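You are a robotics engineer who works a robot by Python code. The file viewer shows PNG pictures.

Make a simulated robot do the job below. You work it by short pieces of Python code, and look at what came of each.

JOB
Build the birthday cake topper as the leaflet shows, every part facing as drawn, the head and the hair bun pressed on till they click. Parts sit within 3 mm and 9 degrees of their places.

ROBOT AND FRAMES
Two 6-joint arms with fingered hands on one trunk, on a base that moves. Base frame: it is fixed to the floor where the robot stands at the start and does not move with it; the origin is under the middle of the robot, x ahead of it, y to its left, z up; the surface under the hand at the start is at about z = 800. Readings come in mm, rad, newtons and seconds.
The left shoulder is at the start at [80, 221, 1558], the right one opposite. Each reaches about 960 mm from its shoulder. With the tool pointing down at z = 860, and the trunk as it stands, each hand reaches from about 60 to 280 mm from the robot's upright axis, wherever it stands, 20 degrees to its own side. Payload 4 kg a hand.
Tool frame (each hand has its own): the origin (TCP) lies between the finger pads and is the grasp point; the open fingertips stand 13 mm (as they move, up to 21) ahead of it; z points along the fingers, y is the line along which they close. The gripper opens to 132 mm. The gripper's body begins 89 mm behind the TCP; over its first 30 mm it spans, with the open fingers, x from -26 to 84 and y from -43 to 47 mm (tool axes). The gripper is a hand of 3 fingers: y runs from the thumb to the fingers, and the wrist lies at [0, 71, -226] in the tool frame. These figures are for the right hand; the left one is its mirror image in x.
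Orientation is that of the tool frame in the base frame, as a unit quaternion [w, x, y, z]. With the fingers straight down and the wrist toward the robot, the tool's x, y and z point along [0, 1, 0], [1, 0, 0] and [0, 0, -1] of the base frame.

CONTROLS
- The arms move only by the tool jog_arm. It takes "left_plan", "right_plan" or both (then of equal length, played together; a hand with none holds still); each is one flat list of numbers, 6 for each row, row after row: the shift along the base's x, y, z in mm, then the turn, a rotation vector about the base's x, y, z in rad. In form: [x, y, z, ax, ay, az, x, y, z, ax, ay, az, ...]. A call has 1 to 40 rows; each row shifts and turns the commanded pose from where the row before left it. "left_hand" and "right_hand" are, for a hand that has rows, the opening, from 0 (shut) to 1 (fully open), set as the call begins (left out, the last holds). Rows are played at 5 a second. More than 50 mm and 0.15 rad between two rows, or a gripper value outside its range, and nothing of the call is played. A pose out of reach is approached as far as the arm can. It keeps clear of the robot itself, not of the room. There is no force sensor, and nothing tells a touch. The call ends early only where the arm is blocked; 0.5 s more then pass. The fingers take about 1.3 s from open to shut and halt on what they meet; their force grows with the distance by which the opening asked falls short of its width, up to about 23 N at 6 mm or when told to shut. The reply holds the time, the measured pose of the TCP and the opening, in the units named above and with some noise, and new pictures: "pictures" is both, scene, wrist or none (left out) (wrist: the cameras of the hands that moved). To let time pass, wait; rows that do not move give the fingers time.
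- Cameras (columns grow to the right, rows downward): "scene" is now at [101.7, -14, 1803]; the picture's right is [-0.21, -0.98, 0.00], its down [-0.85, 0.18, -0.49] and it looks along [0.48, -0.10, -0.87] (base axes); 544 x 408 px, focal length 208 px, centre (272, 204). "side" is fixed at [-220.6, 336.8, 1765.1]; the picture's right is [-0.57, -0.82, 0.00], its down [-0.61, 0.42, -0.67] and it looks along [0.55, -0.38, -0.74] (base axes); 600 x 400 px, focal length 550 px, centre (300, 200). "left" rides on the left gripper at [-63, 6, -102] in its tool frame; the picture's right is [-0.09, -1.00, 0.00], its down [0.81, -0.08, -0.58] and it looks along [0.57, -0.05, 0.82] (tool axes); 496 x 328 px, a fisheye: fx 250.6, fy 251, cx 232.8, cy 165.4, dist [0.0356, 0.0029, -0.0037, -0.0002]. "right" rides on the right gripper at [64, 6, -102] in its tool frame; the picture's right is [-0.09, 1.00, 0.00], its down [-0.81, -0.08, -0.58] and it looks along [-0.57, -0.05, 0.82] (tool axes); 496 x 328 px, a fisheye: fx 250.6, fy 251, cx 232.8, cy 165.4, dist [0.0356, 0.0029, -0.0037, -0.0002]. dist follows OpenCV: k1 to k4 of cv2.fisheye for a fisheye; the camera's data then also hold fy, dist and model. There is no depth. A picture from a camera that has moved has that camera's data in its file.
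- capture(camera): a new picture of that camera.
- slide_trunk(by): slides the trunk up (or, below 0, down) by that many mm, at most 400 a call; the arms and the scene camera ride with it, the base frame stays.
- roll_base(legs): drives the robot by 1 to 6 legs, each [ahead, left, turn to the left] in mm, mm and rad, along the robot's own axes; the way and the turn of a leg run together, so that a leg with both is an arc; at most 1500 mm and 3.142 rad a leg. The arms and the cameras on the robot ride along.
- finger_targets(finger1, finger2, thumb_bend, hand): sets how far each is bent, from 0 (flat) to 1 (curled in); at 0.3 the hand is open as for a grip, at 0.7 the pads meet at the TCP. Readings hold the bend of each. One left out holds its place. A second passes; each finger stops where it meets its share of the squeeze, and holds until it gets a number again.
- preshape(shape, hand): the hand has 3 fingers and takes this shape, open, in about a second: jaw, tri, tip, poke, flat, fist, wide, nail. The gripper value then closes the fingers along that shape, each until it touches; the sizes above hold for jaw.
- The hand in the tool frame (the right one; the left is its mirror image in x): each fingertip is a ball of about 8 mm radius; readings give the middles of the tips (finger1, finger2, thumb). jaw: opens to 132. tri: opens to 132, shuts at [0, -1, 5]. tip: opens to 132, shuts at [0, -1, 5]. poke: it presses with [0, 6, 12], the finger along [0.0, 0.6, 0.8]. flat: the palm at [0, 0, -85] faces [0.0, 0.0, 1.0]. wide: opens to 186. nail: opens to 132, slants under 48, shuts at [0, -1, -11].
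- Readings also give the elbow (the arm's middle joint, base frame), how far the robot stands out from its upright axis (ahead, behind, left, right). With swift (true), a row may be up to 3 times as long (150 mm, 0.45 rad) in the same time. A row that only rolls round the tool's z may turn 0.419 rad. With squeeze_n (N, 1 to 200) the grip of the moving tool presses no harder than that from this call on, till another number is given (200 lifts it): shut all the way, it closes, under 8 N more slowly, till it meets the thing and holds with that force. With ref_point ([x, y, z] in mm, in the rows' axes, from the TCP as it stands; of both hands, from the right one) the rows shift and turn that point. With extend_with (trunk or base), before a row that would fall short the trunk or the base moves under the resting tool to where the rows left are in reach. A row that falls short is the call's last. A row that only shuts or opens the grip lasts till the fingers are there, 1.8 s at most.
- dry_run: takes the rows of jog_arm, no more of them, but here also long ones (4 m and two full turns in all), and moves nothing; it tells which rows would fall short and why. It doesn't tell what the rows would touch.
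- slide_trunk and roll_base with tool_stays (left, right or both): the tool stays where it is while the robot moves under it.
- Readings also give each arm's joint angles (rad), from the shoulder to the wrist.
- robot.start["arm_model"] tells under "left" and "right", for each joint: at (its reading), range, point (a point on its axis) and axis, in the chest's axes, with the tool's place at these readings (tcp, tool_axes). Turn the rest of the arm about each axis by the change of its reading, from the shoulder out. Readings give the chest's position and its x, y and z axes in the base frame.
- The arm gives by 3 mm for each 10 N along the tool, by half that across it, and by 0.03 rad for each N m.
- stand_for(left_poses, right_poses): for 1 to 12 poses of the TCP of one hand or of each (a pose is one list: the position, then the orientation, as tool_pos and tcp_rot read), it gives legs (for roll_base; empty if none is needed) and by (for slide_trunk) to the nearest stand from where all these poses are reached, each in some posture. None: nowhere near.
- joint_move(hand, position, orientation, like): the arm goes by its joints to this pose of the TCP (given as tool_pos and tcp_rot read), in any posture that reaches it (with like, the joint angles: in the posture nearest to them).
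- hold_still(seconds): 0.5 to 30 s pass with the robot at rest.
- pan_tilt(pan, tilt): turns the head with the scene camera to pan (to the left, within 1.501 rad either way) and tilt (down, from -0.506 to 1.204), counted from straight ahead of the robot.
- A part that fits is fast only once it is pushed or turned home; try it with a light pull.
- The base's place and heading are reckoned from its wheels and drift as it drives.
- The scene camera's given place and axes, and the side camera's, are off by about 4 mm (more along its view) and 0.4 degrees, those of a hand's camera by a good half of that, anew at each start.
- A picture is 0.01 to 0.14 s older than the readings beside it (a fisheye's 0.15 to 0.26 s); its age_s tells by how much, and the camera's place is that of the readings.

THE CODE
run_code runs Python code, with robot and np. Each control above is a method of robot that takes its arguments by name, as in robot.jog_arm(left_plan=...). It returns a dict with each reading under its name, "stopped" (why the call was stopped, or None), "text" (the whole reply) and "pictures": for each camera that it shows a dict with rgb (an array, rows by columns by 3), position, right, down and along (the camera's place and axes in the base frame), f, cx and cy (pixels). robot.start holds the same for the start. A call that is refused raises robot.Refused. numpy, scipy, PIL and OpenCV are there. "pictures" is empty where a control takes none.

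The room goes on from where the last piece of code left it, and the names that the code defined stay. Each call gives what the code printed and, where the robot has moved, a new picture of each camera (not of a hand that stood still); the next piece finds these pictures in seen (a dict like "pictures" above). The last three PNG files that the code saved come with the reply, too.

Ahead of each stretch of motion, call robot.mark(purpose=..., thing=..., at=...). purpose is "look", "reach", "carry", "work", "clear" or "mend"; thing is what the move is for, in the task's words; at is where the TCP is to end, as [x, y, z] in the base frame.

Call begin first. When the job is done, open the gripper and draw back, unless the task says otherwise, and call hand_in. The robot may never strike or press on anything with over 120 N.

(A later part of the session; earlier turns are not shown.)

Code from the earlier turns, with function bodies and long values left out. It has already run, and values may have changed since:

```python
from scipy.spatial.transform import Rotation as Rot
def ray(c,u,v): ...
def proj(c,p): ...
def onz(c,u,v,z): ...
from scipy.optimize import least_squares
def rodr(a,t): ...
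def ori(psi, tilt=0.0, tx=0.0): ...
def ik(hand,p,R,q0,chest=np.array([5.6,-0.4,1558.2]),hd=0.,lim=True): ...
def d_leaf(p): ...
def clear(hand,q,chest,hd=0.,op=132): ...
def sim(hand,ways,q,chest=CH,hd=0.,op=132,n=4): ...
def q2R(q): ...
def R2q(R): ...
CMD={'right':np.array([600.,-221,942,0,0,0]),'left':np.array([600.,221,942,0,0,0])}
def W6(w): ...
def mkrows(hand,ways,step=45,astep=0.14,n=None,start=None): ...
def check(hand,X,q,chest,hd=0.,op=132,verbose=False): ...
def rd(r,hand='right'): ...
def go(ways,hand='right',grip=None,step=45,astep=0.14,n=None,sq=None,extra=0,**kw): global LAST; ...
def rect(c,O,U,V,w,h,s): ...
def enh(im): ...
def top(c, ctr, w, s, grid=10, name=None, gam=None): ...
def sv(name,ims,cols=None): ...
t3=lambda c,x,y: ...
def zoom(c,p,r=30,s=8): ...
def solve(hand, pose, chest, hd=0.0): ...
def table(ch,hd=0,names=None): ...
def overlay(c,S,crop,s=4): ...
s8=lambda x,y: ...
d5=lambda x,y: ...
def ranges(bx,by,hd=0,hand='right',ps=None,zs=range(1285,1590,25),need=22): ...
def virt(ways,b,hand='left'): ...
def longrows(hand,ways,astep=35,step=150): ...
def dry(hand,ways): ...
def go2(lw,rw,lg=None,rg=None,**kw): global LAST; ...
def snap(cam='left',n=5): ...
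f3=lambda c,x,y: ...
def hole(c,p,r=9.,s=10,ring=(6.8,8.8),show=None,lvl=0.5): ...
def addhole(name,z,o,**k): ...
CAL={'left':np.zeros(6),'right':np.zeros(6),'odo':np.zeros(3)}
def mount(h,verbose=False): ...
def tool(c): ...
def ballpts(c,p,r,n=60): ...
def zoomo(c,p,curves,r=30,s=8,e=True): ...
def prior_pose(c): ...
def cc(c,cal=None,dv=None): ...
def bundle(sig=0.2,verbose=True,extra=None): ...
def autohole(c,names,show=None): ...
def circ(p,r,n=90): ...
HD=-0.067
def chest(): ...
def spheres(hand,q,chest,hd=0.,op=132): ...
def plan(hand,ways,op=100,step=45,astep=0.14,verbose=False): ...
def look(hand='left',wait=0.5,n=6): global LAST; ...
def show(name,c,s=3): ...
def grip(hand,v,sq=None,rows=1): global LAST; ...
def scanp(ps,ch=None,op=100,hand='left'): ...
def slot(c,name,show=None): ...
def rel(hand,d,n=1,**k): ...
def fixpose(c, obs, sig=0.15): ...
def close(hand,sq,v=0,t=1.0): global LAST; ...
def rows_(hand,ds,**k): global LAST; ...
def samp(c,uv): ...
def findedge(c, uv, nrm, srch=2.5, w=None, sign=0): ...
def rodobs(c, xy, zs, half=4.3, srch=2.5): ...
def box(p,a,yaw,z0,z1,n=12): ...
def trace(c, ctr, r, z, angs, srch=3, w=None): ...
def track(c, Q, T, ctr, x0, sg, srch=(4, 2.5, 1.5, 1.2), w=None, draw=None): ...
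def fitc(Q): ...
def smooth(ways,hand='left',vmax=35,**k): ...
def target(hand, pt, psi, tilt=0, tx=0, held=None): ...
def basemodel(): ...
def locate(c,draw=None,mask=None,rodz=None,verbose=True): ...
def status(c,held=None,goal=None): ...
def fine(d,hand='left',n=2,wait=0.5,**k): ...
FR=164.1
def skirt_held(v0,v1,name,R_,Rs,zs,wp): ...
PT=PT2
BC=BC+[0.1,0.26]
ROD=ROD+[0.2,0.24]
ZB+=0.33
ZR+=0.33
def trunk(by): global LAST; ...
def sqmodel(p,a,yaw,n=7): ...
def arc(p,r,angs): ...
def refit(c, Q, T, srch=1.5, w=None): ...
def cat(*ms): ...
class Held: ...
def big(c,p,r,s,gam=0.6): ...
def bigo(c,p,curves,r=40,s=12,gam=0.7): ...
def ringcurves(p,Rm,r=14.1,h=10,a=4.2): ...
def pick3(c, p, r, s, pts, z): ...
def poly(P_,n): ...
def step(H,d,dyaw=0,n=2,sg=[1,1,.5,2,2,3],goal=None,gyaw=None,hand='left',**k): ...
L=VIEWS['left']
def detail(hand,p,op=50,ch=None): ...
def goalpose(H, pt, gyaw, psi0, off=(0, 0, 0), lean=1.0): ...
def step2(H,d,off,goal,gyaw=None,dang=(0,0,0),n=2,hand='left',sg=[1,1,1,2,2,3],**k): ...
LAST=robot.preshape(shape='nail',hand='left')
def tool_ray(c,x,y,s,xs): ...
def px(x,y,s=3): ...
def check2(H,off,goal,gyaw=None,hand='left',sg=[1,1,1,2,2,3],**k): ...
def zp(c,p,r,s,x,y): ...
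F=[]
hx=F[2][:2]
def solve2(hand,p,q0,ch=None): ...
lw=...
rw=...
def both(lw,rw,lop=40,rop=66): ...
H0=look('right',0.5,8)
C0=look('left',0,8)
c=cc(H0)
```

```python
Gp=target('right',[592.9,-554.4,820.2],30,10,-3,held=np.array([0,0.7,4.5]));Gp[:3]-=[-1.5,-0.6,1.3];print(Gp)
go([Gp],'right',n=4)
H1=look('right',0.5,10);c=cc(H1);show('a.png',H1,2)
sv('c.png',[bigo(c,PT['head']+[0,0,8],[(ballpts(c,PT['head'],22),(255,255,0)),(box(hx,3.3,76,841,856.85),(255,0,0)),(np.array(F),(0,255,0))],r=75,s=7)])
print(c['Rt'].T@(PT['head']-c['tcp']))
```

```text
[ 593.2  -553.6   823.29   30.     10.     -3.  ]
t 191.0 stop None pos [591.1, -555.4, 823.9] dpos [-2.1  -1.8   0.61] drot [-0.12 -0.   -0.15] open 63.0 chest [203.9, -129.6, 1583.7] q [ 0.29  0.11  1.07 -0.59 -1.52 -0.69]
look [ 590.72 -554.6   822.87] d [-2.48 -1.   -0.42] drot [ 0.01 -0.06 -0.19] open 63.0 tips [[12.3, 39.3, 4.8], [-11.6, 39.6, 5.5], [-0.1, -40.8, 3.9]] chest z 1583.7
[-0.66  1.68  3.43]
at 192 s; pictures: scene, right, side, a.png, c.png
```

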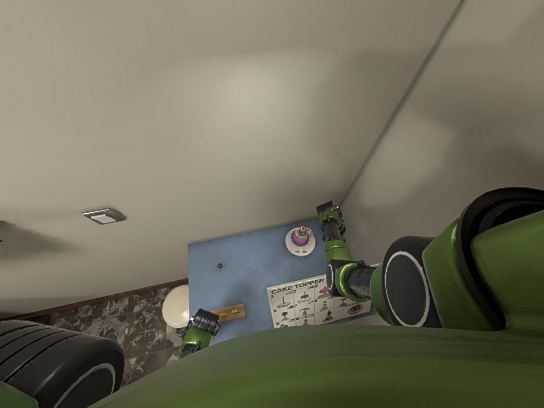

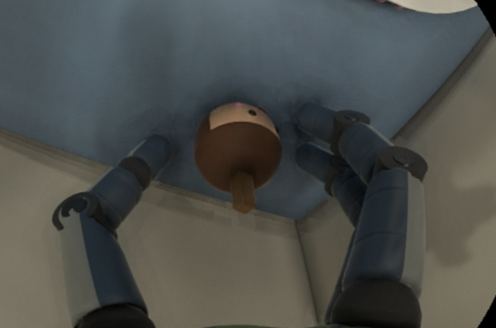

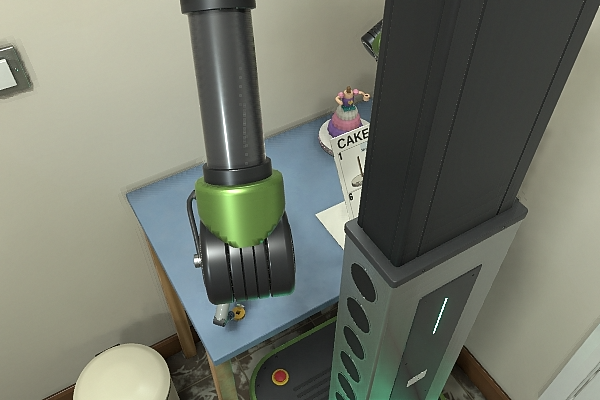

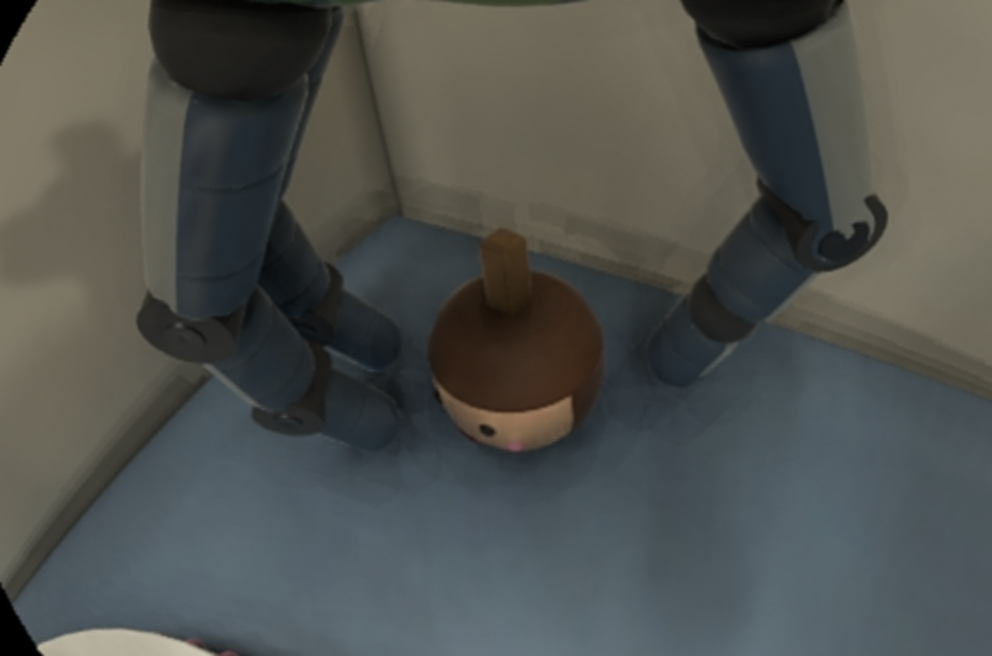

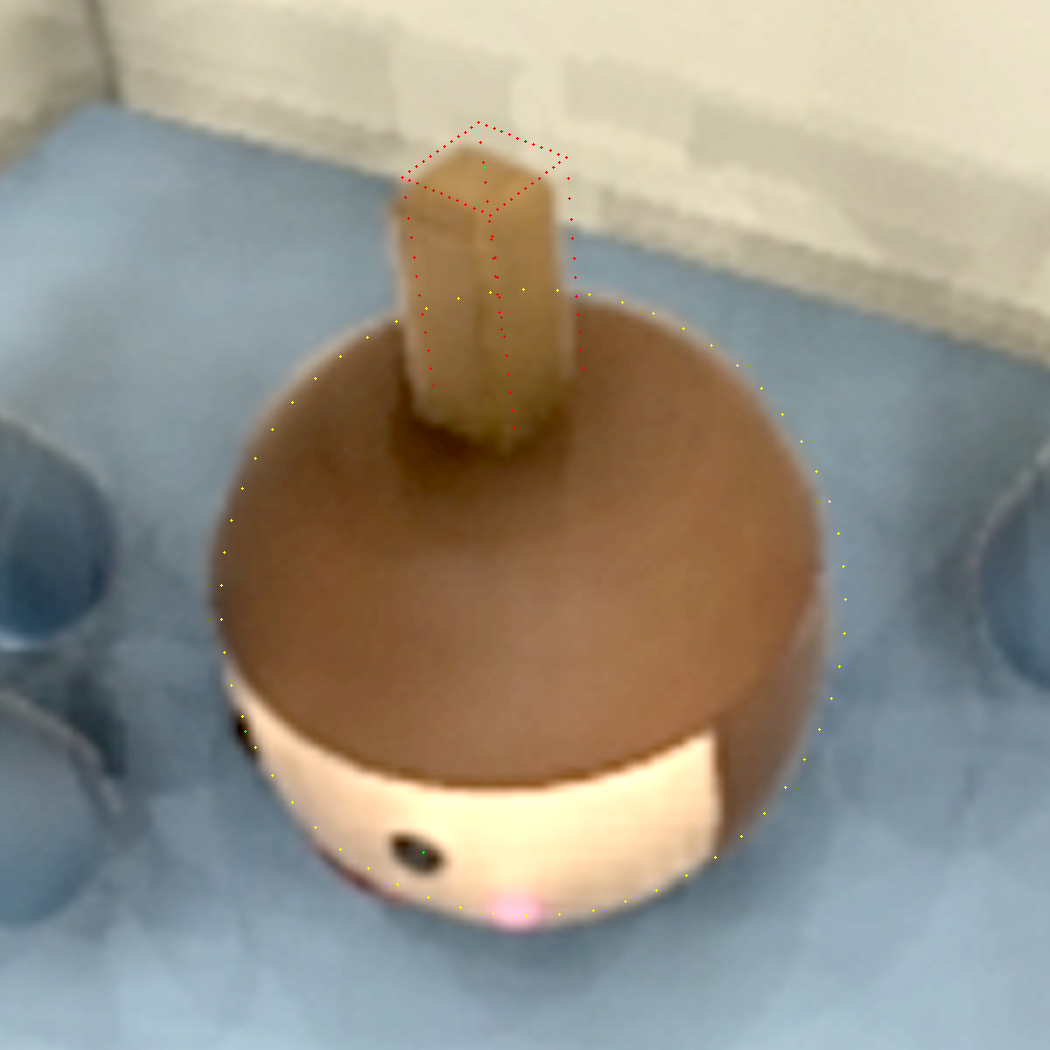

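```python
close('right',22)
H2=look('right',0,10)
robot.mark(purpose='carry',thing='head',at=[613,-392.6,964])
rows_('right',[(0,0,2),(0,0,4),(0,0,7),(0,1,10)])
H3=look('right',0.5,10)
c=cc(H1);ims=[]
for v in (H1,H2,H3):
    k=dict(c);k['rgb']=v['rgb'];ims.append(big(k,PT['head']+[0,0,8],75,4)[::-1,::-1])
sv('a.png',ims)
```

```text
t 193.3 stop None pos [591.2, -554.4, 822.9] dpos [-2.   -0.8  -0.39] drot [-0.02 -0.06 -0.14] open 36.5 chest [203.9, -129.7, 1583.7] q [ 0.29  0.11  1.07 -0.59 -1.52 -0.69]
[[12.3, 23.9, 4.3], [-11.9, 27.1, 5.5], [-0.4, -26.1, 2.9]] [0.6, 0.59, 0.59]
   194.3 36.5 [[12.3, 23.9, 4.3], [-11.9, 27.1, 5.5], [-0.4, -26.1, 2.9]] [591.3, -554.4, 823.0]
look [ 590.77 -554.59  822.81] d [-2.44 -1.   -0.48] drot [ 0.02 -0.06 -0.19] open 36.5 tips [[12.3, 23.9, 4.3], [-11.9, 27.1, 5.5], [-0.4, -26.1, 2.9]] chest z 1583.7
t 195.7 stop None pos [592.7, -553.2, 847.3] dpos [-0.5  -0.6   1.01] drot [-0.02 -0.06 -0.14] open 36.5 chest [203.7, -129.6, 1583.7] q [ 0.29  0.07  1.19 -0.58 -1.6  -0.74]
look [ 591.6  -553.12  847.31] d [-1.6  -0.53  1.02] drot [ 0.03 -0.08 -0.16] open 36.5 tips [[12.3, 23.9, 4.3], [-11.9, 27.1, 5.5], [-0.4, -26.1, 2.9]] chest z 1583.7
at 196 s; pictures: scene, right, side, a.png
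```

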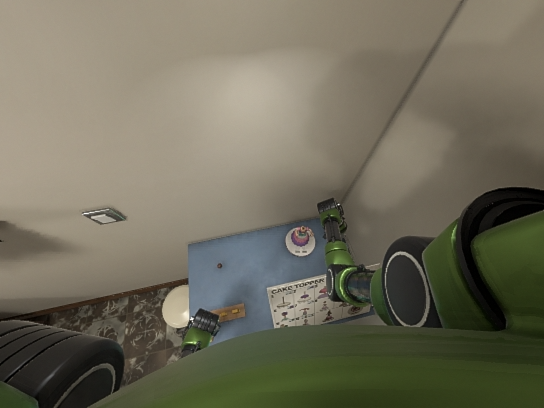

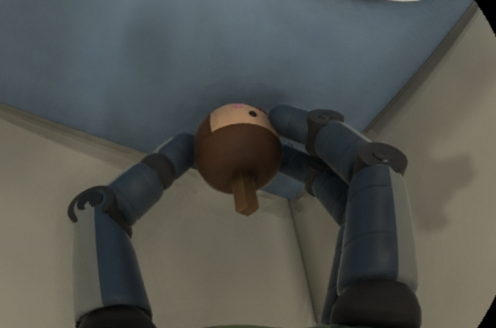

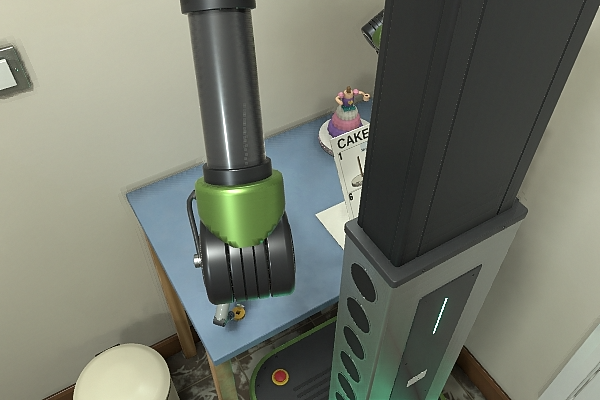

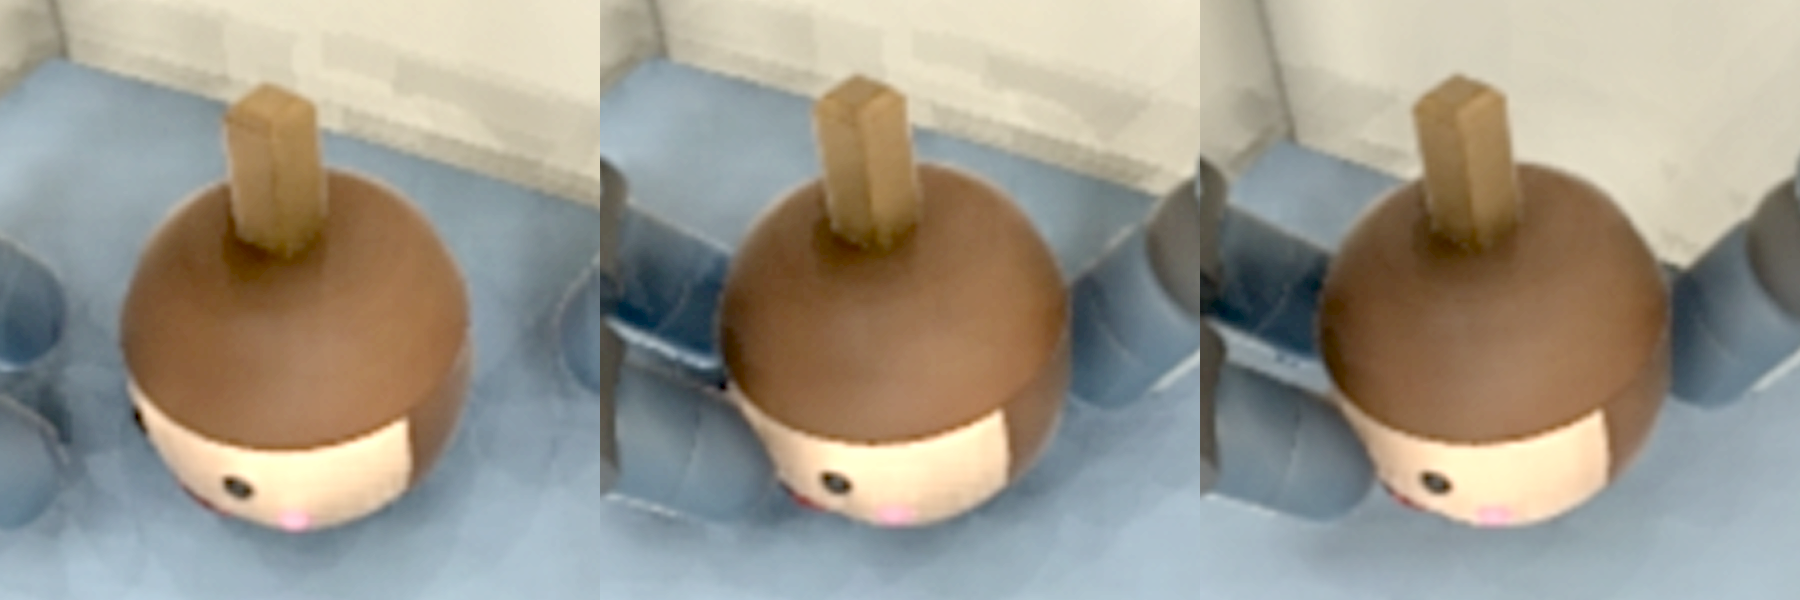

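```python
c=cc(H1);pc_=PT['head']+[0,0,8]
def hp(x,y): return np.array(zp(c,pc_,75,7,x,y))
def edges2d(c,pts,n,srch=1.5,w=None,closed=False):
    P_=np.array([hp(*p) for p in pts])
    from scipy.interpolate import CubicSpline
    d=np.r_[0,np.cumsum(np.linalg.norm(np.diff(P_,axis=0),axis=1))];f=CubicSpline(d,P_) if len(P_)>2 else None;t=np.linspace(0,d[-1],n)
    uv=f(t) if f is not None else P_[0]+(P_[1]-P_[0])*t[:,None]/d[-1];tg=f(t,1) if f is not None else np.tile(P_[1]-P_[0],(n,1));tg=tg/np.linalg.norm(tg,axis=1)[:,None]
    nn=np.stack([-tg[:,1],tg[:,0]],1);o,g=findedge(c,uv,nn,srch,w);return uv+o[:,None]*nn,tg
E={}
E['pegL']=edges2d(c,[(394,222),(402,305)],8);E['pegR']=edges2d(c,[(555,205),(564,285)],8)
E['topL']=edges2d(c,[(408,181),(460,151)],6);E['topR']=edges2d(c,[(484,150),(538,173)],6)
E['capL']=edges2d(c,[(385,320),(300,372),(238,460),(213,580)],16);E['capR']=edges2d(c,[(585,297),(690,333),(780,430),(820,540)],16)
E['hair']=edges2d(c,[(245,690),(330,750),(490,787),(600,775),(700,738)],22);E['side']=edges2d(c,[(715,750),(720,840)],7)
E['chin']=edges2d(c,[(420,908),(470,921)],4);E['chin2']=edges2d(c,[(565,925),(640,905),(705,868)],9)
E['eye']=edges2d(c,[(391,847),(405,834),(430,838),(443,860),(428,872),(402,866)],12,srch=1.0)
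sv('a.png',[zoomo(c,pc_,[(E[k][0],(255,255,0)) for k in E],r=75,s=7)[::-1,::-1]])
# shape fit in H1: axis xy, yaw, peg half width, hairline circle, cap sphere, chin sphere
def raydist(c,uv,p):
    d=np.array([ray(c,*x) for x in uv]);d/=np.linalg.norm(d,axis=1)[:,None];w=p-c['position'];return np.linalg.norm(np.cross(d,w),axis=1),c['position']+d*(d@w)[:,None]
def linedist(c,uv,p,t):
    d=np.array([ray(c,*x) for x in uv]);n=np.cross(d,t);n/=np.linalg.norm(n,axis=1)[:,None];return n@(p-c['position'])
def headfit(c,zh=None):
    def f(x):
        X,Y,yaw,a,zh_,rh,z1,R1,z2,R2,zt=x;Rz=rodr([0,0,1],np.radians(yaw));o=np.array([X,Y,0]);ez=np.array([0,0,1.])
        r=[linedist(c,E['pegL'][0],o+Rz@[a,-a,850],ez),linedist(c,E['pegR'][0],o+Rz@[-a,a,850],ez)]
        r+=[raydist(c,np.vstack([E['capL'][0],E['capR'][0]]),o+[0,0,z1])[0]-R1,raydist(c,np.vstack([E['chin'][0],E['chin2'][0]]),o+[0,0,z2])[0]-R2]
        Q=np.array([onz(c,*u,zh_) for u in E['hair'][0]]);r.append(np.hypot(Q[:,0]-X,Q[:,1]-Y)-rh)
        r+=[linedist(c,E['topL'][0],o+Rz@[0,-(a-.5),zt],Rz@[1,0,0]),linedist(c,E['topR'][0],o+Rz@[-(a-.5),0,zt],Rz@[0,1,0])]
        e=onz(c,*E['eye'][0].mean(0),820.)-o
        return np.r_[np.concatenate(r)/0.1,(np.degrees(np.arctan2(e[1],e[0]))-21.3-yaw)/0.4,(np.hypot(e[0],e[1])-22.05)/0.4,(z2-820)/2,(zt-856.5)/1.,(yaw-76.2)/1.]
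    s=least_squares(f,[593,-554.5,76,3.3,828,21,821,22,820,22,856.5],loss='soft_l1');print(s.x.round(2),'rms',np.sqrt(np.mean(s.fun**2)).round(2),s.fun[-5:].round(1));return s.x
x=headfit(c)
```

```text
[ 593.4  -553.81   76.49    3.17  827.04   20.77  820.44   21.72  816.52   20.28  856.51] rms 0.9 [ 0.4 -2.  -1.7  0.   0.3]
at 196 s; pictures: a.png
```

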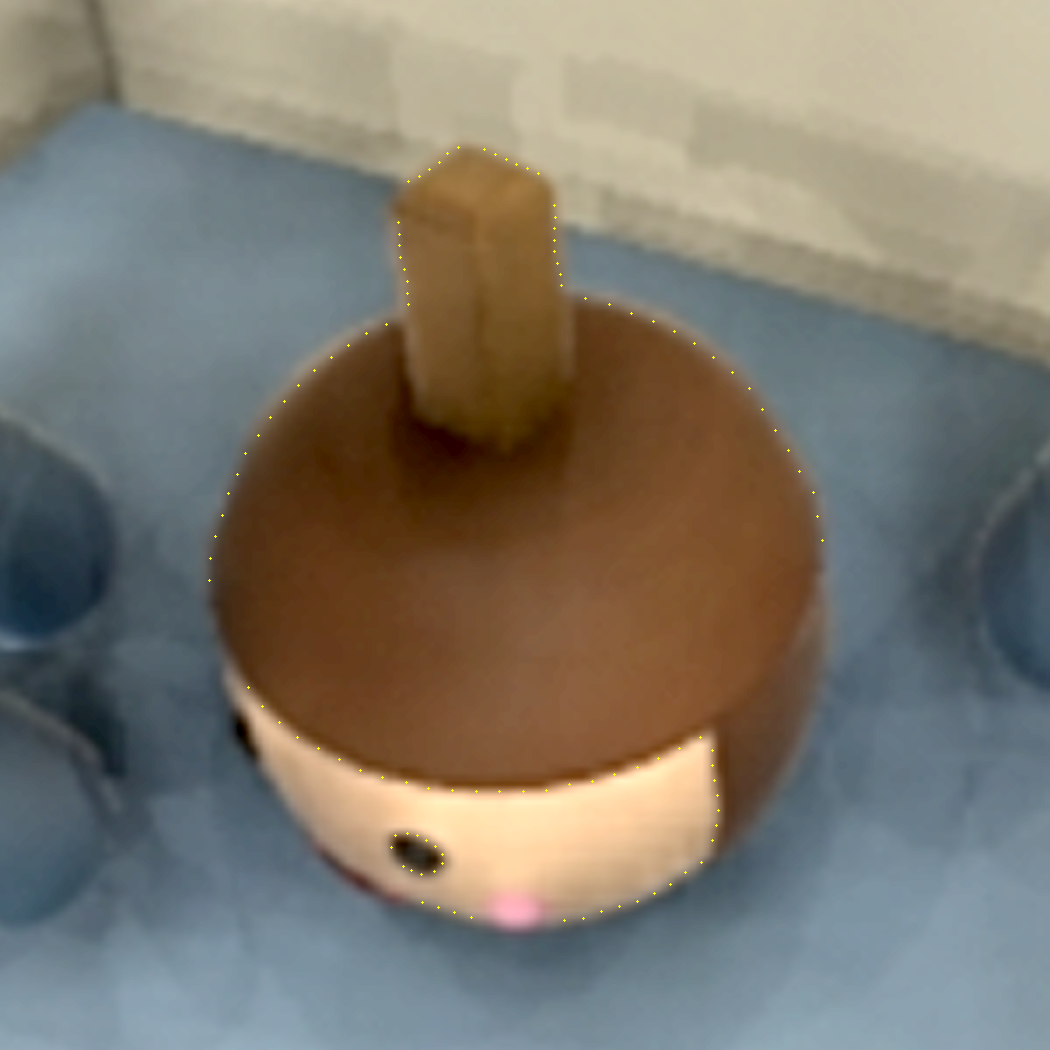

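```python
def headmodel(c,x):
    X,Y,yaw,a,zh_,rh,z1,R1,z2,R2,zt=x;Rz=rodr([0,0,1],np.radians(yaw));o=np.array([X,Y,0]);ms=[]
    def near(uv,p,t):
        d=ray(c,*uv);A=np.stack([d,-np.array(t,float)],1);s=np.linalg.lstsq(A,p-c['position'],rcond=None)[0];return c['position']+d*s[0]
    def sph(uv,p,R):
        d=ray(c,*uv);d=d/np.linalg.norm(d);w=p-c['position'];b=d@w;return c['position']+d*(b-np.sqrt(max(b*b-w@w+R*R,0)))
    for k,(uv,tg) in E.items():
        if k=='pegL': Q=[near(u,o+Rz@[a,-a,850],[0,0,1]) for u in uv]
        elif k=='pegR': Q=[near(u,o+Rz@[-a,a,850],[0,0,1]) for u in uv]
        elif k[:3]=='top': Q=[onz(c,*u,zt) for u in uv]
        elif k[:3]=='cap': Q=raydist(c,uv,o+[0,0,z1])[1]
        elif k[:4]=='chin': Q=raydist(c,uv,o+[0,0,z1])[1]
        elif k=='hair': Q=[onz(c,*u,zh_) for u in uv]
        else: Q=[sph(u,o+[0,0,z1-.5],R1) for u in uv]
        Q=np.array(Q);D=np.linalg.norm(Q-c['position'],axis=1);T=[]
        for u,t,dd,q in zip(uv,tg,D,Q):
            d=ray(c,*(u+t));T.append(c['position']+d/np.linalg.norm(d)*dd-q)
        T=np.array(T);ms.append((Q,T/np.linalg.norm(T,axis=1)[:,None]))
    return cat(*ms)
Qh,Th=headmodel(c,x)
HH=Held(H1,Qh,Th,[x[0],x[1],820.2],x[2],r=75)
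HH.see(H2,None,sg=[2,2,2,5,5,5]);HH.see(H3,sg=[2,2,2,5,5,5]);print(HH.R[:,2],HH.p+HH.R@[0,0,-21])
G=goalpose(HH,[*ROD,ZR+7],FR,118,(0,0,-21));G[:3]-=[-1.5,-0.6,1.3];print(G)
ways=[[592,-535,920,42,10,-4],[598,-480,990,80,10,-3],[608,-415,1010,110,10,-3],G+W6((0,0,15)),G]
plan('right',ways,op=38,verbose=True)
```

```text
track [-0. -0. -0.  0.  0. -0.] sd [0.06 0.07 0.09 0.15 0.12 0.2 ] n 114 / 114 mad px 0.001
track [ 0.11  0.05  0.85  0.05  1.64 -0.13] sd [0.08 0.09 0.11 0.19 0.17 0.29] n 112 / 114 mad px 0.158
in hand [-0.33  2.74  2.05]
track [-0.17  0.14  1.24 -0.47  1.77 -0.65] sd [0.09 0.11 0.14 0.24 0.22 0.32] n 112 / 114 mad px 0.25
in hand [-0.19  2.56  1.62]
[-0.18  0.08 -0.98] [ 3.63  0.82 22.19]
[ 615.36 -394.61  983.87  117.74   10.49   -4.85]
[ 593. -553.  846.   30.   10.   -3.] [ 0.29  0.09  1.17 -0.59 -1.59 -0.73] 0.1 [33. 21. 43.]
[ 592. -543.  894.   37.   10.   -4.] [ 0.27 -0.    1.42 -0.61 -1.66 -0.9 ] 0.1 [45. 24. 49.]
[ 592. -532.  925.   44.   10.   -4.] [ 0.25 -0.05  1.57 -0.63 -1.68 -1.04] 0.0 [55. 27. 58.]
[ 593. -522.  945.   51.   10.   -4.] [ 0.22 -0.09  1.66 -0.65 -1.67 -1.16] 0.0 [63. 32. 64.]
[ 594. -512.  961.   59.   10.   -4.] [ 0.2  -0.12  1.74 -0.66 -1.64 -1.28] 0.0 [71. 37. 70.]
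[ 595. -501.  974.   67.   10.   -3.] [ 0.17 -0.15  1.8  -0.66 -1.6  -1.39] 0.0 [78. 43. 76.]
[ 597. -489.  984.   75.   10.   -3.] [ 0.15 -0.17  1.86 -0.65 -1.56 -1.49] 0.0 [85. 52. 82.]
[ 598. -476.  992.   82.   10.   -3.] [ 0.12 -0.2   1.9  -0.64 -1.51 -1.59] 0.0 [90. 63. 87.]
[ 600. -461.  999.   90.   10.   -3.] [ 0.09 -0.22  1.94 -0.61 -1.46 -1.68] 0.0 [88. 77. 92.]
[ 603. -444. 1005.   98.   10.   -3.] [ 0.06 -0.24  1.97 -0.59 -1.42 -1.78] 0.0 [86. 94. 96.]
[ 606. -426. 1009.  105.   10.   -3.] [ 0.02 -0.25  1.99 -0.55 -1.38 -1.86] 0.0 [ 81. 114. 100.]
[ 611. -406. 1008.  114.   10.   -4.] [-0.01 -0.25  2.   -0.5  -1.32 -1.96] 0.0 [ 68. 137. 100.]
[ 615. -395.  984.  118.   10.   -5.] [-0.02 -0.25  1.92 -0.46 -1.24 -1.99] 0.0 [ 59. 149.  93.]
12 rows; clear [33. 21. 43.] err 0.1 q [-0.02 -0.25  1.92 -0.46 -1.24 -1.99] | every row is in reach
at 196 s; pictures: scene, side, a.png
```

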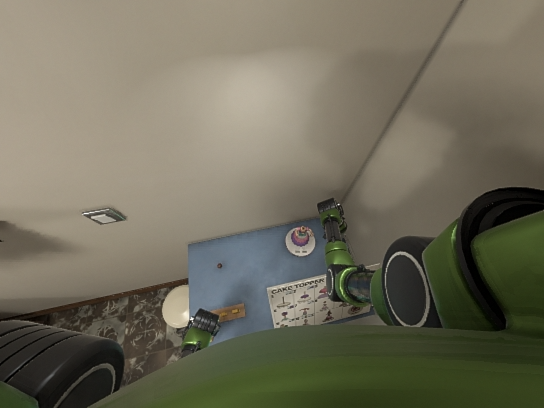

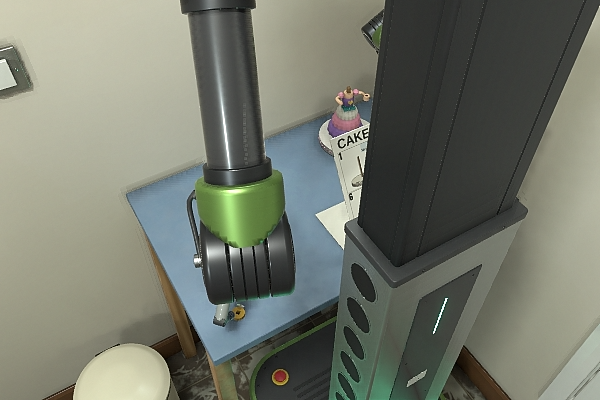

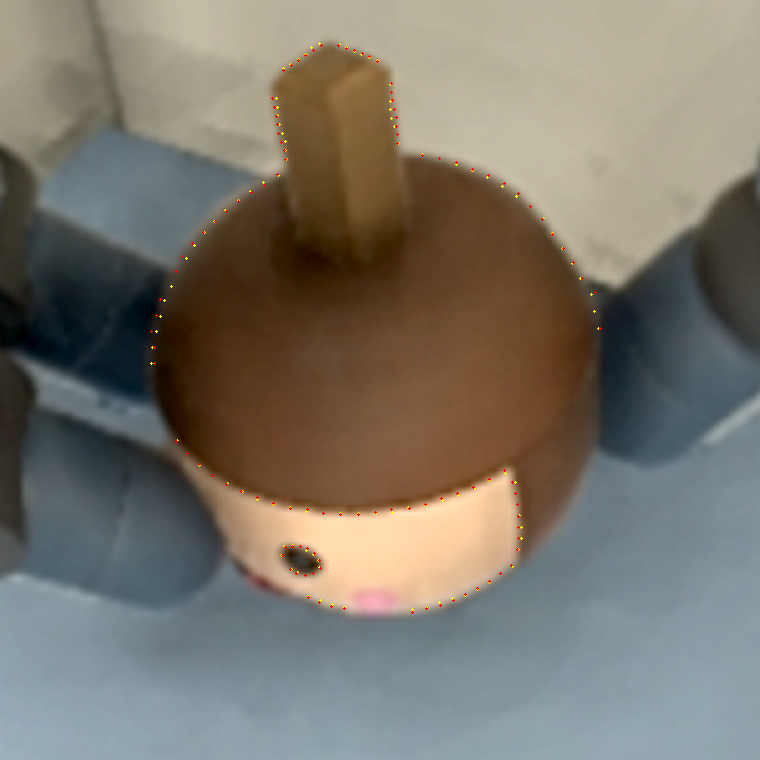

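```python
go(ways,'right');H4=look('right',0.5,10);dr=[];c=locate(H4,dr);HH.see(H4,None,sg=[1,1,1,2,2,3]);HH.world(c);pbot=c['tcp']+c['Rt']@(HH.p+HH.R@[0,0,-21]);print('bottom-goal',pbot-[*ROD,ZR]);sv('a.png',[dr[0],HH.im]);show('b.png',H4,2)
```

```text
t 199.2 stop None pos [613.7, -395.4, 985.7] dpos [-1.66 -0.79  1.83] drot [ 0.29 -0.1  -0.02] open 35.8 chest [203.5, -129.3, 1583.8] q [-0.02 -0.26  1.94 -0.46 -1.24 -1.99]
look [ 613.46 -395.02  985.01] d [-1.91 -0.4   1.14] drot [ 0.25 -0.1  -0.19] open 36.0 tips [[11.9, 23.9, 5.0], [-11.7, 25.7, 4.8], [0.3, -25.7, 3.9]] chest z 1584.1
locate [-0.82 -0.29  2.01 -0.    0.01  0.01] sd [0.38 0.33 0.28] n 63 mad 0.061 tcp [ 612.61 -395.29  987.  ]
track [-0.38 -0.13  1.43 -0.35  0.64  0.17] sd [0.1  0.14 0.16 0.3  0.27 0.29] n 114 / 114 mad px 0.294
in hand [-0.34  2.26  1.44]
WORLD [ 612.02 -392.93  985.85] minus goal [-0.98 -0.3  30.02] yaw err 0.65 axis lean deg [-0.02 -1.38]
bottom-goal [-0.98  0.21  9.03]
at 200 s; pictures: scene, right, side, a.png, b.png
```

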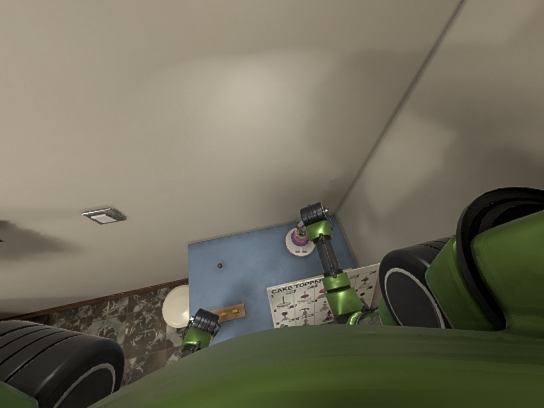

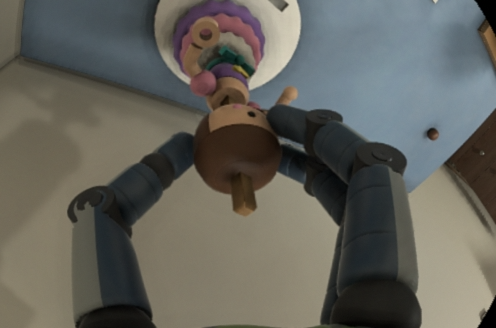

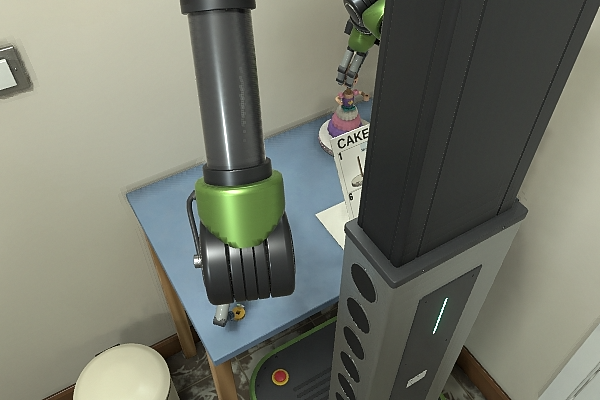

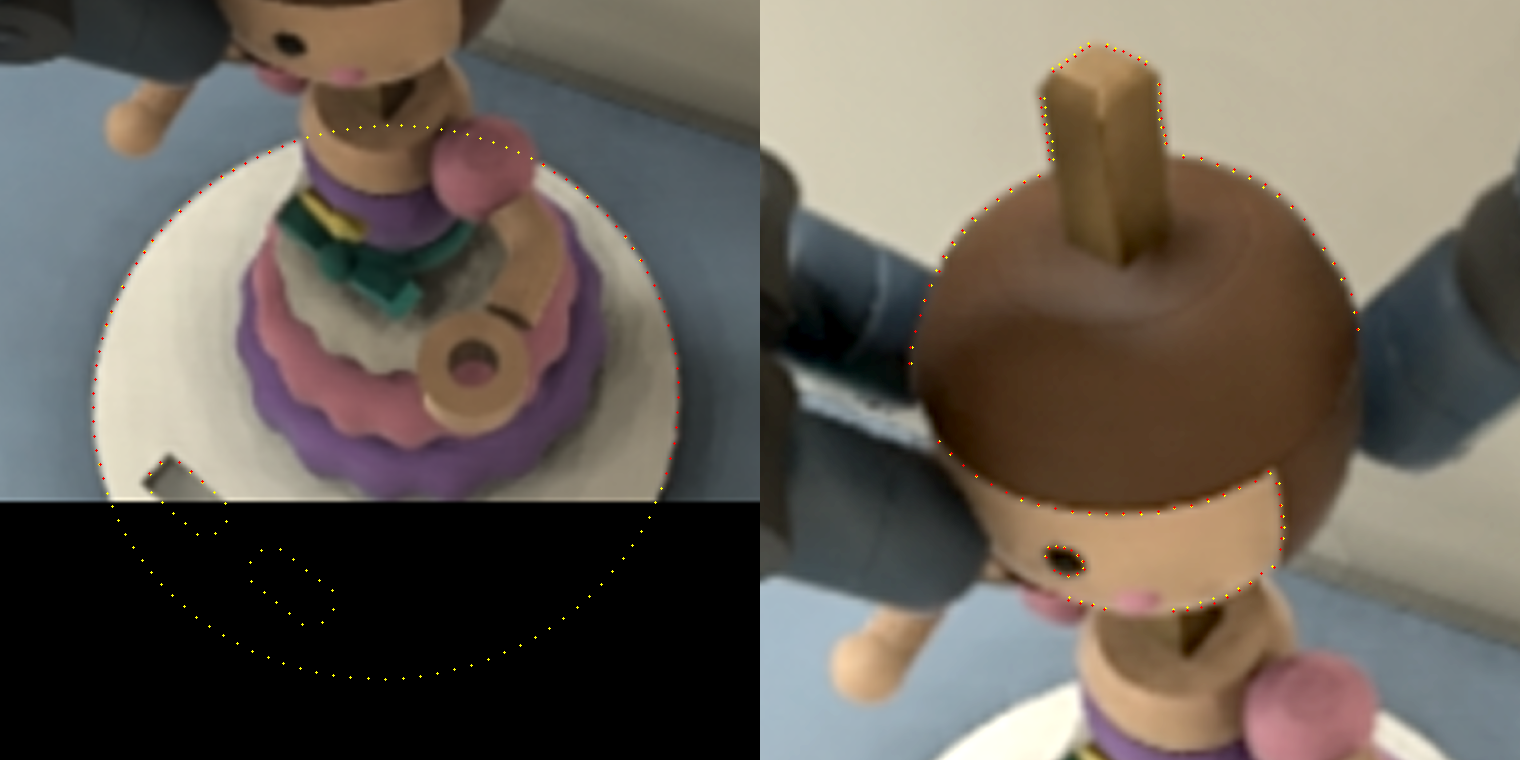

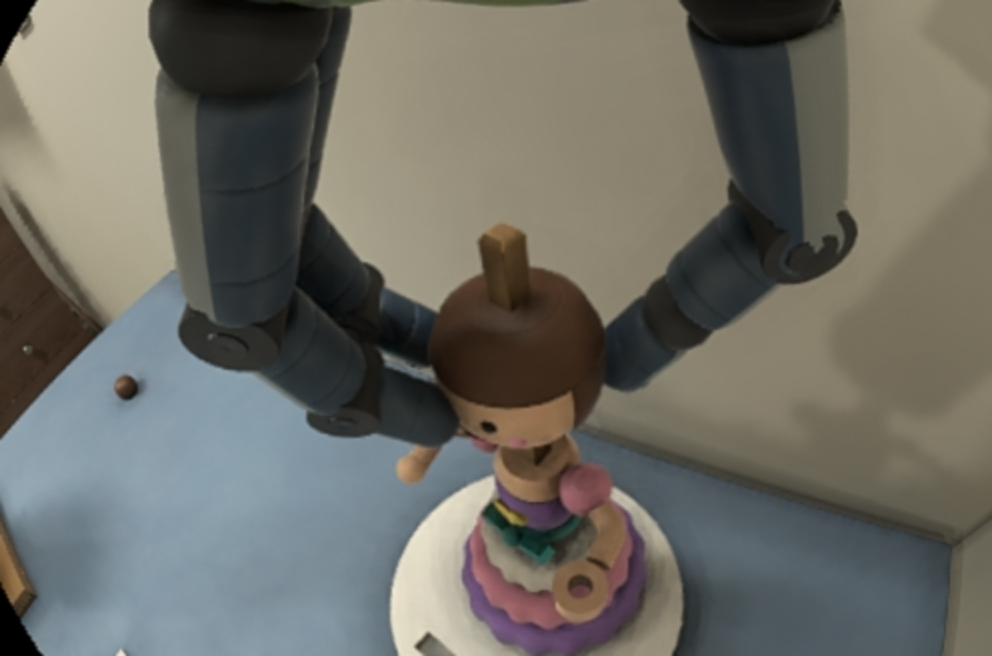

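```python
c=cc(H4,None,np.zeros(6));A=np.stack([c['right'],c['down'],c['along']],1)
CAL['right'][:3]+=A.T@np.array([-0.8,-0.3,2.2]);print(CAL['right'])
c=cc(H1);x=headfit(c);Qh,Th=headmodel(c,x)
x0_=HH.x.copy();HH=Held(H1,Qh,Th,[x[0],x[1],820.2],x[2],r=75);HH.x=x0_
c=locate(H4);HH.see(H4,None,sg=[1,1,1,2,2,3]);HH.world(c);pbot=c['tcp']+c['Rt']@(HH.p+HH.R@[0,0,-21]);print('bottom-goal',pbot-[*ROD,ZR])
pr=np.array([576.8,-421.1,939.7])
sv('a.png',[bigo(c,np.r_[ROD,940]+[-12,-10,0],[(circ([*ROD,939.7],11.2),(255,255,0)),(box(ROD,4,FR,939.7,ZR),(255,0,0)),(circ(pr,7.6),(0,255,0)),(circ(pr,3.4),(0,255,0)),(circ(pbot,10),(0,255,255))],r=60,s=8)])
Q,T=trace(c,pr,3.4,939.7,np.arange(0,360,15),srch=2.5);print(fitc(Q));Q,T=trace(c,pr,7.6,939.7,np.arange(-60,120,10),srch=2.5);print(fitc(Q))
```

```text
[ 0.54  1.86 -2.97 -0.17  0.01  0.01]
[ 594.11 -554.6    76.42    3.25  827.28   21.25  820.54   22.22  816.51   20.74  857.42] rms 0.91 [ 0.4 -0.9 -1.7  0.9  0.2]
track [-0. -0. -0.  0.  0. -0.] sd [0.06 0.07 0.09 0.15 0.12 0.2 ] n 114 / 114 mad px 0.001
locate [-0.14 -0.04 -0.1   0.   -0.    0.01] sd [0.35 0.33 0.26] n 63 mad 0.07 tcp [ 613.31 -395.04  984.91]
track [-0.38 -0.14  1.46 -0.36  0.62  0.19] sd [0.1  0.14 0.16 0.3  0.27 0.29] n 114 / 114 mad px 0.298
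in hand [-1.38  2.46  1.6 ]
WORLD [ 613.54 -391.99  983.81] minus goal [ 0.54  0.64 27.98] yaw err 0.59 axis lean deg [-0.04 -1.4 ]
bottom-goal [0.56 1.15 6.99]
(array([ 576.59, -420.96,    3.39]), np.float64(0.05134796487983739))
(array([ 577.  , -420.68,    7.42]), np.float64(0.09038771685573543))
at 200 s; pictures: a.png
```

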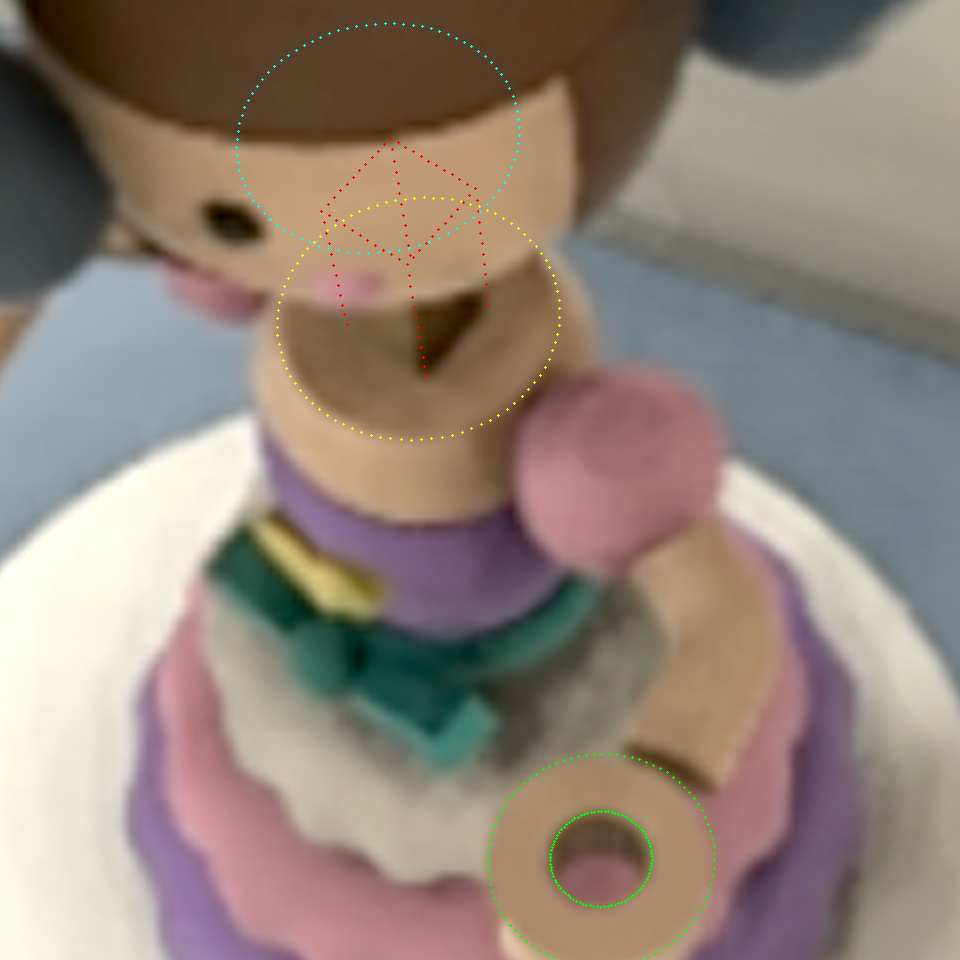

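```python
d_=snap('side',16);pcn=c['tcp']+c['Rt']@HH.p
sv('a.png',[zoomo(d_,np.r_[ROD,940],[(proj(d_,ballpts(d_,pcn,22)),(255,255,0)),(proj(d_,circ([*ROD,939.7],11.2,30)),(255,0,0)),(proj(d_,circ([*ROD,922],14.3,30)),(255,0,0)),(proj(d_,circ(pr,7.6,20)),(0,255,0)),(proj(d_,circ([*BC,ZB],75)),(0,255,0))],r=50,s=10)])
# scale from left views: hairline and outline
def measure(k,P_,T_,s=1.5):
    uv=proj(k,P_);tg=proj(k,P_+.3*T_)-uv;tg/=np.linalg.norm(tg,axis=1)[:,None];n=np.stack([-tg[:,1],tg[:,0]],1);o,g=findedge(k,uv,n,s);return uv+o[:,None]*n,g
obs=[]
for i in (47,46,58,57,45,44,43,69,32,18,25):
    k=cc(L[i]);az=np.degrees(np.arctan2(*(k['position'][:2]-hx)[::-1]))
    P_,T_=arc([*hx,827.2],21.1,az+np.arange(-55,(56 if i>=43 else 20),7));u1,g=measure(k,P_,T_)
    B=ballpts(k,np.r_[hx,820.5],22,61)[:-1];T_=np.roll(B,-1,0)-np.roll(B,1,0);T_/=np.linalg.norm(T_,axis=1)[:,None]
    m=(B[:,2]>824)&(np.abs((B[:,:2]-hx)@[-np.sin(np.radians(az)),np.cos(np.radians(az))])>8)
    u2,g=measure(k,B[m],T_[m]);obs.append((k,u1,u2 if 43<=i<=58 else u2[:0]))
def f(x):
    r=[]
    for k,u1,u2 in obs:
        Q=np.array([onz(k,*u,x[2]) for u in u1]);r.append(np.hypot(Q[:,0]-x[0],Q[:,1]-x[1])-x[3])
        if len(u2): r.append(raydist(k,u2,np.array([x[0],x[1],x[4]]))[0]-x[5])
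    return np.concatenate(r)/0.2
s=least_squares(f,[*hx,827,21,820.5,22],loss='cauchy');print(s.x.round(2),np.sqrt(np.diag(np.linalg.inv(s.jac.T@s.jac))).round(2),np.median(np.abs(s.fun))*.2)
```

```text
[ 592.86 -554.59  827.73   21.11  821.23   21.74] [0.05 0.1  0.09 0.1  0.26 0.1 ] 0.1022336453143069
at 200 s; pictures: a.png
```

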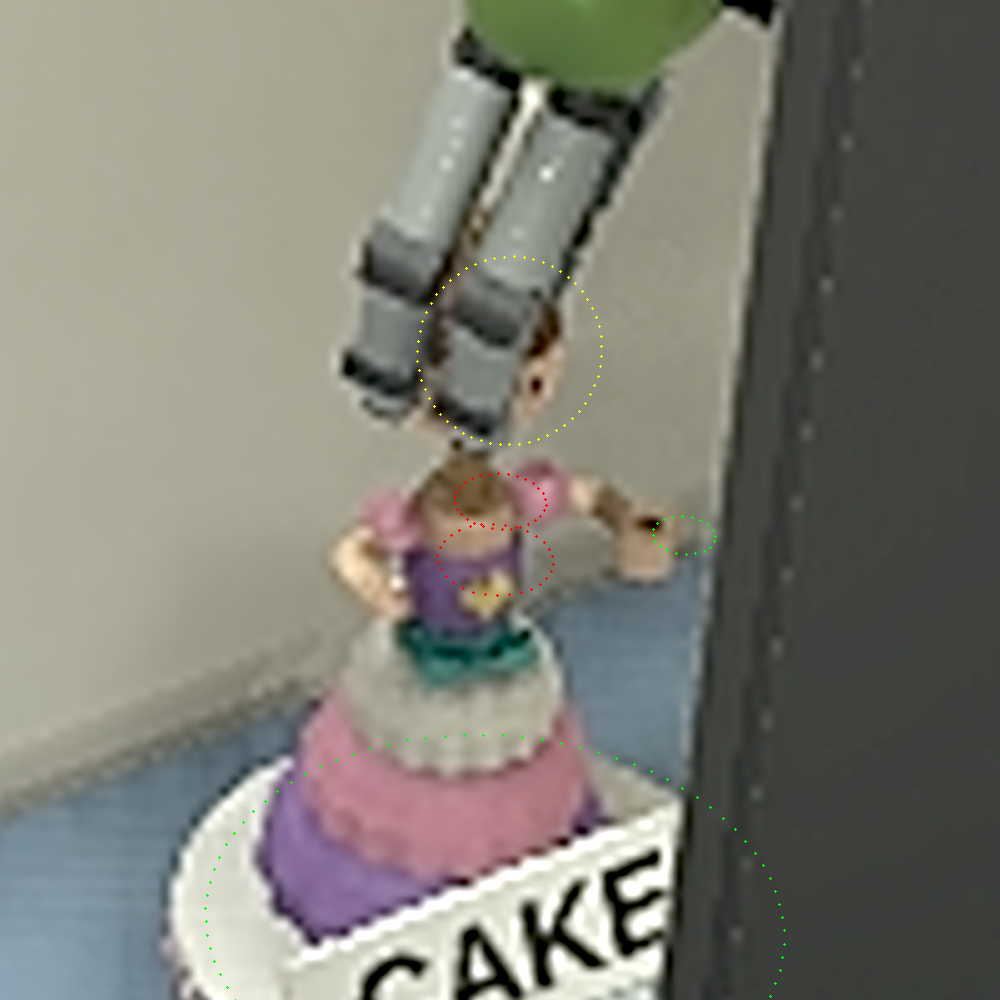

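```python
def correct(H,c,off,pt,gyaw,hand,gain=1.0,ga=1.0):
    # new commanded pose that removes the measured error of the part point and of the part's turn
    R=c['Rt']@H.R;dR=Rot.from_matrix(rodr([0,0,1],np.radians(gyaw))@R.T).as_rotvec()*ga;dRm=Rot.from_rotvec(dR).as_matrix()
    Rn=dRm@ori(*CMD[hand][3:]);a=least_squares(lambda a:Rot.from_matrix(ori(*a)@Rn.T).as_rotvec(),CMD[hand][3:]).x
    arm=c['Rt']@(H.p+H.R@np.array(off,float));e=np.array(pt,float)-(c['tcp']+arm);e[:2]*=gain
    return np.r_[CMD[hand][:3]+e-(dRm@arm-arm),a]
BIAS=np.array([0.3,0.16,-0.7])
G=correct(HH,c,(0,0,-21),np.r_[ROD,ZR+2.5]+BIAS,FR,'right',ga=0.8);print(G-CMD['right'])
go([G],'right',n=2);c,e=check2(HH,(0,0,-21),np.r_[ROD,ZR]+BIAS,hand='right')
```

```text
[-0.27 -0.56 -5.12 -0.29 -0.55  0.99]
t 200.5 stop None pos [613.7, -394.6, 980.6] dpos [-1.39  0.57  1.85] drot [ 0.27 -0.14 -0.12] open 36.0 chest [203.0, -129.3, 1584.1] q [-0.04 -0.26  1.92 -0.49 -1.23 -1.96]
look [ 613.61 -395.4   980.45] d [-1.48 -0.23  1.7 ] drot [ 0.09 -0.25 -0.2 ] open 36.0 tips [[11.9, 23.9, 5.0], [-11.7, 25.7, 4.8], [0.3, -25.7, 3.9]] chest z 1584.1
locate [ 0.27  0.41 -0.29  0.01 -0.01  0.01] sd [0.34 0.33 0.25] n 64 mad 0.061 tcp [ 613.89 -394.96  980.17]
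track [-0.36 -0.1   1.44 -1.08  0.66 -0.09] sd [0.1  0.13 0.15 0.25 0.26 0.3 ] n 114 / 114 mad px 0.274
in hand [-1.36  2.5   1.62]
WORLD [ 614.11 -391.91  978.99] minus goal [ 0.81  0.56 23.86] yaw err -0.18 axis lean deg [-0.89 -0.07]
POINT-goal [1.14 0.58 2.86]
at 201 s; pictures: scene, right, side, a.png
```

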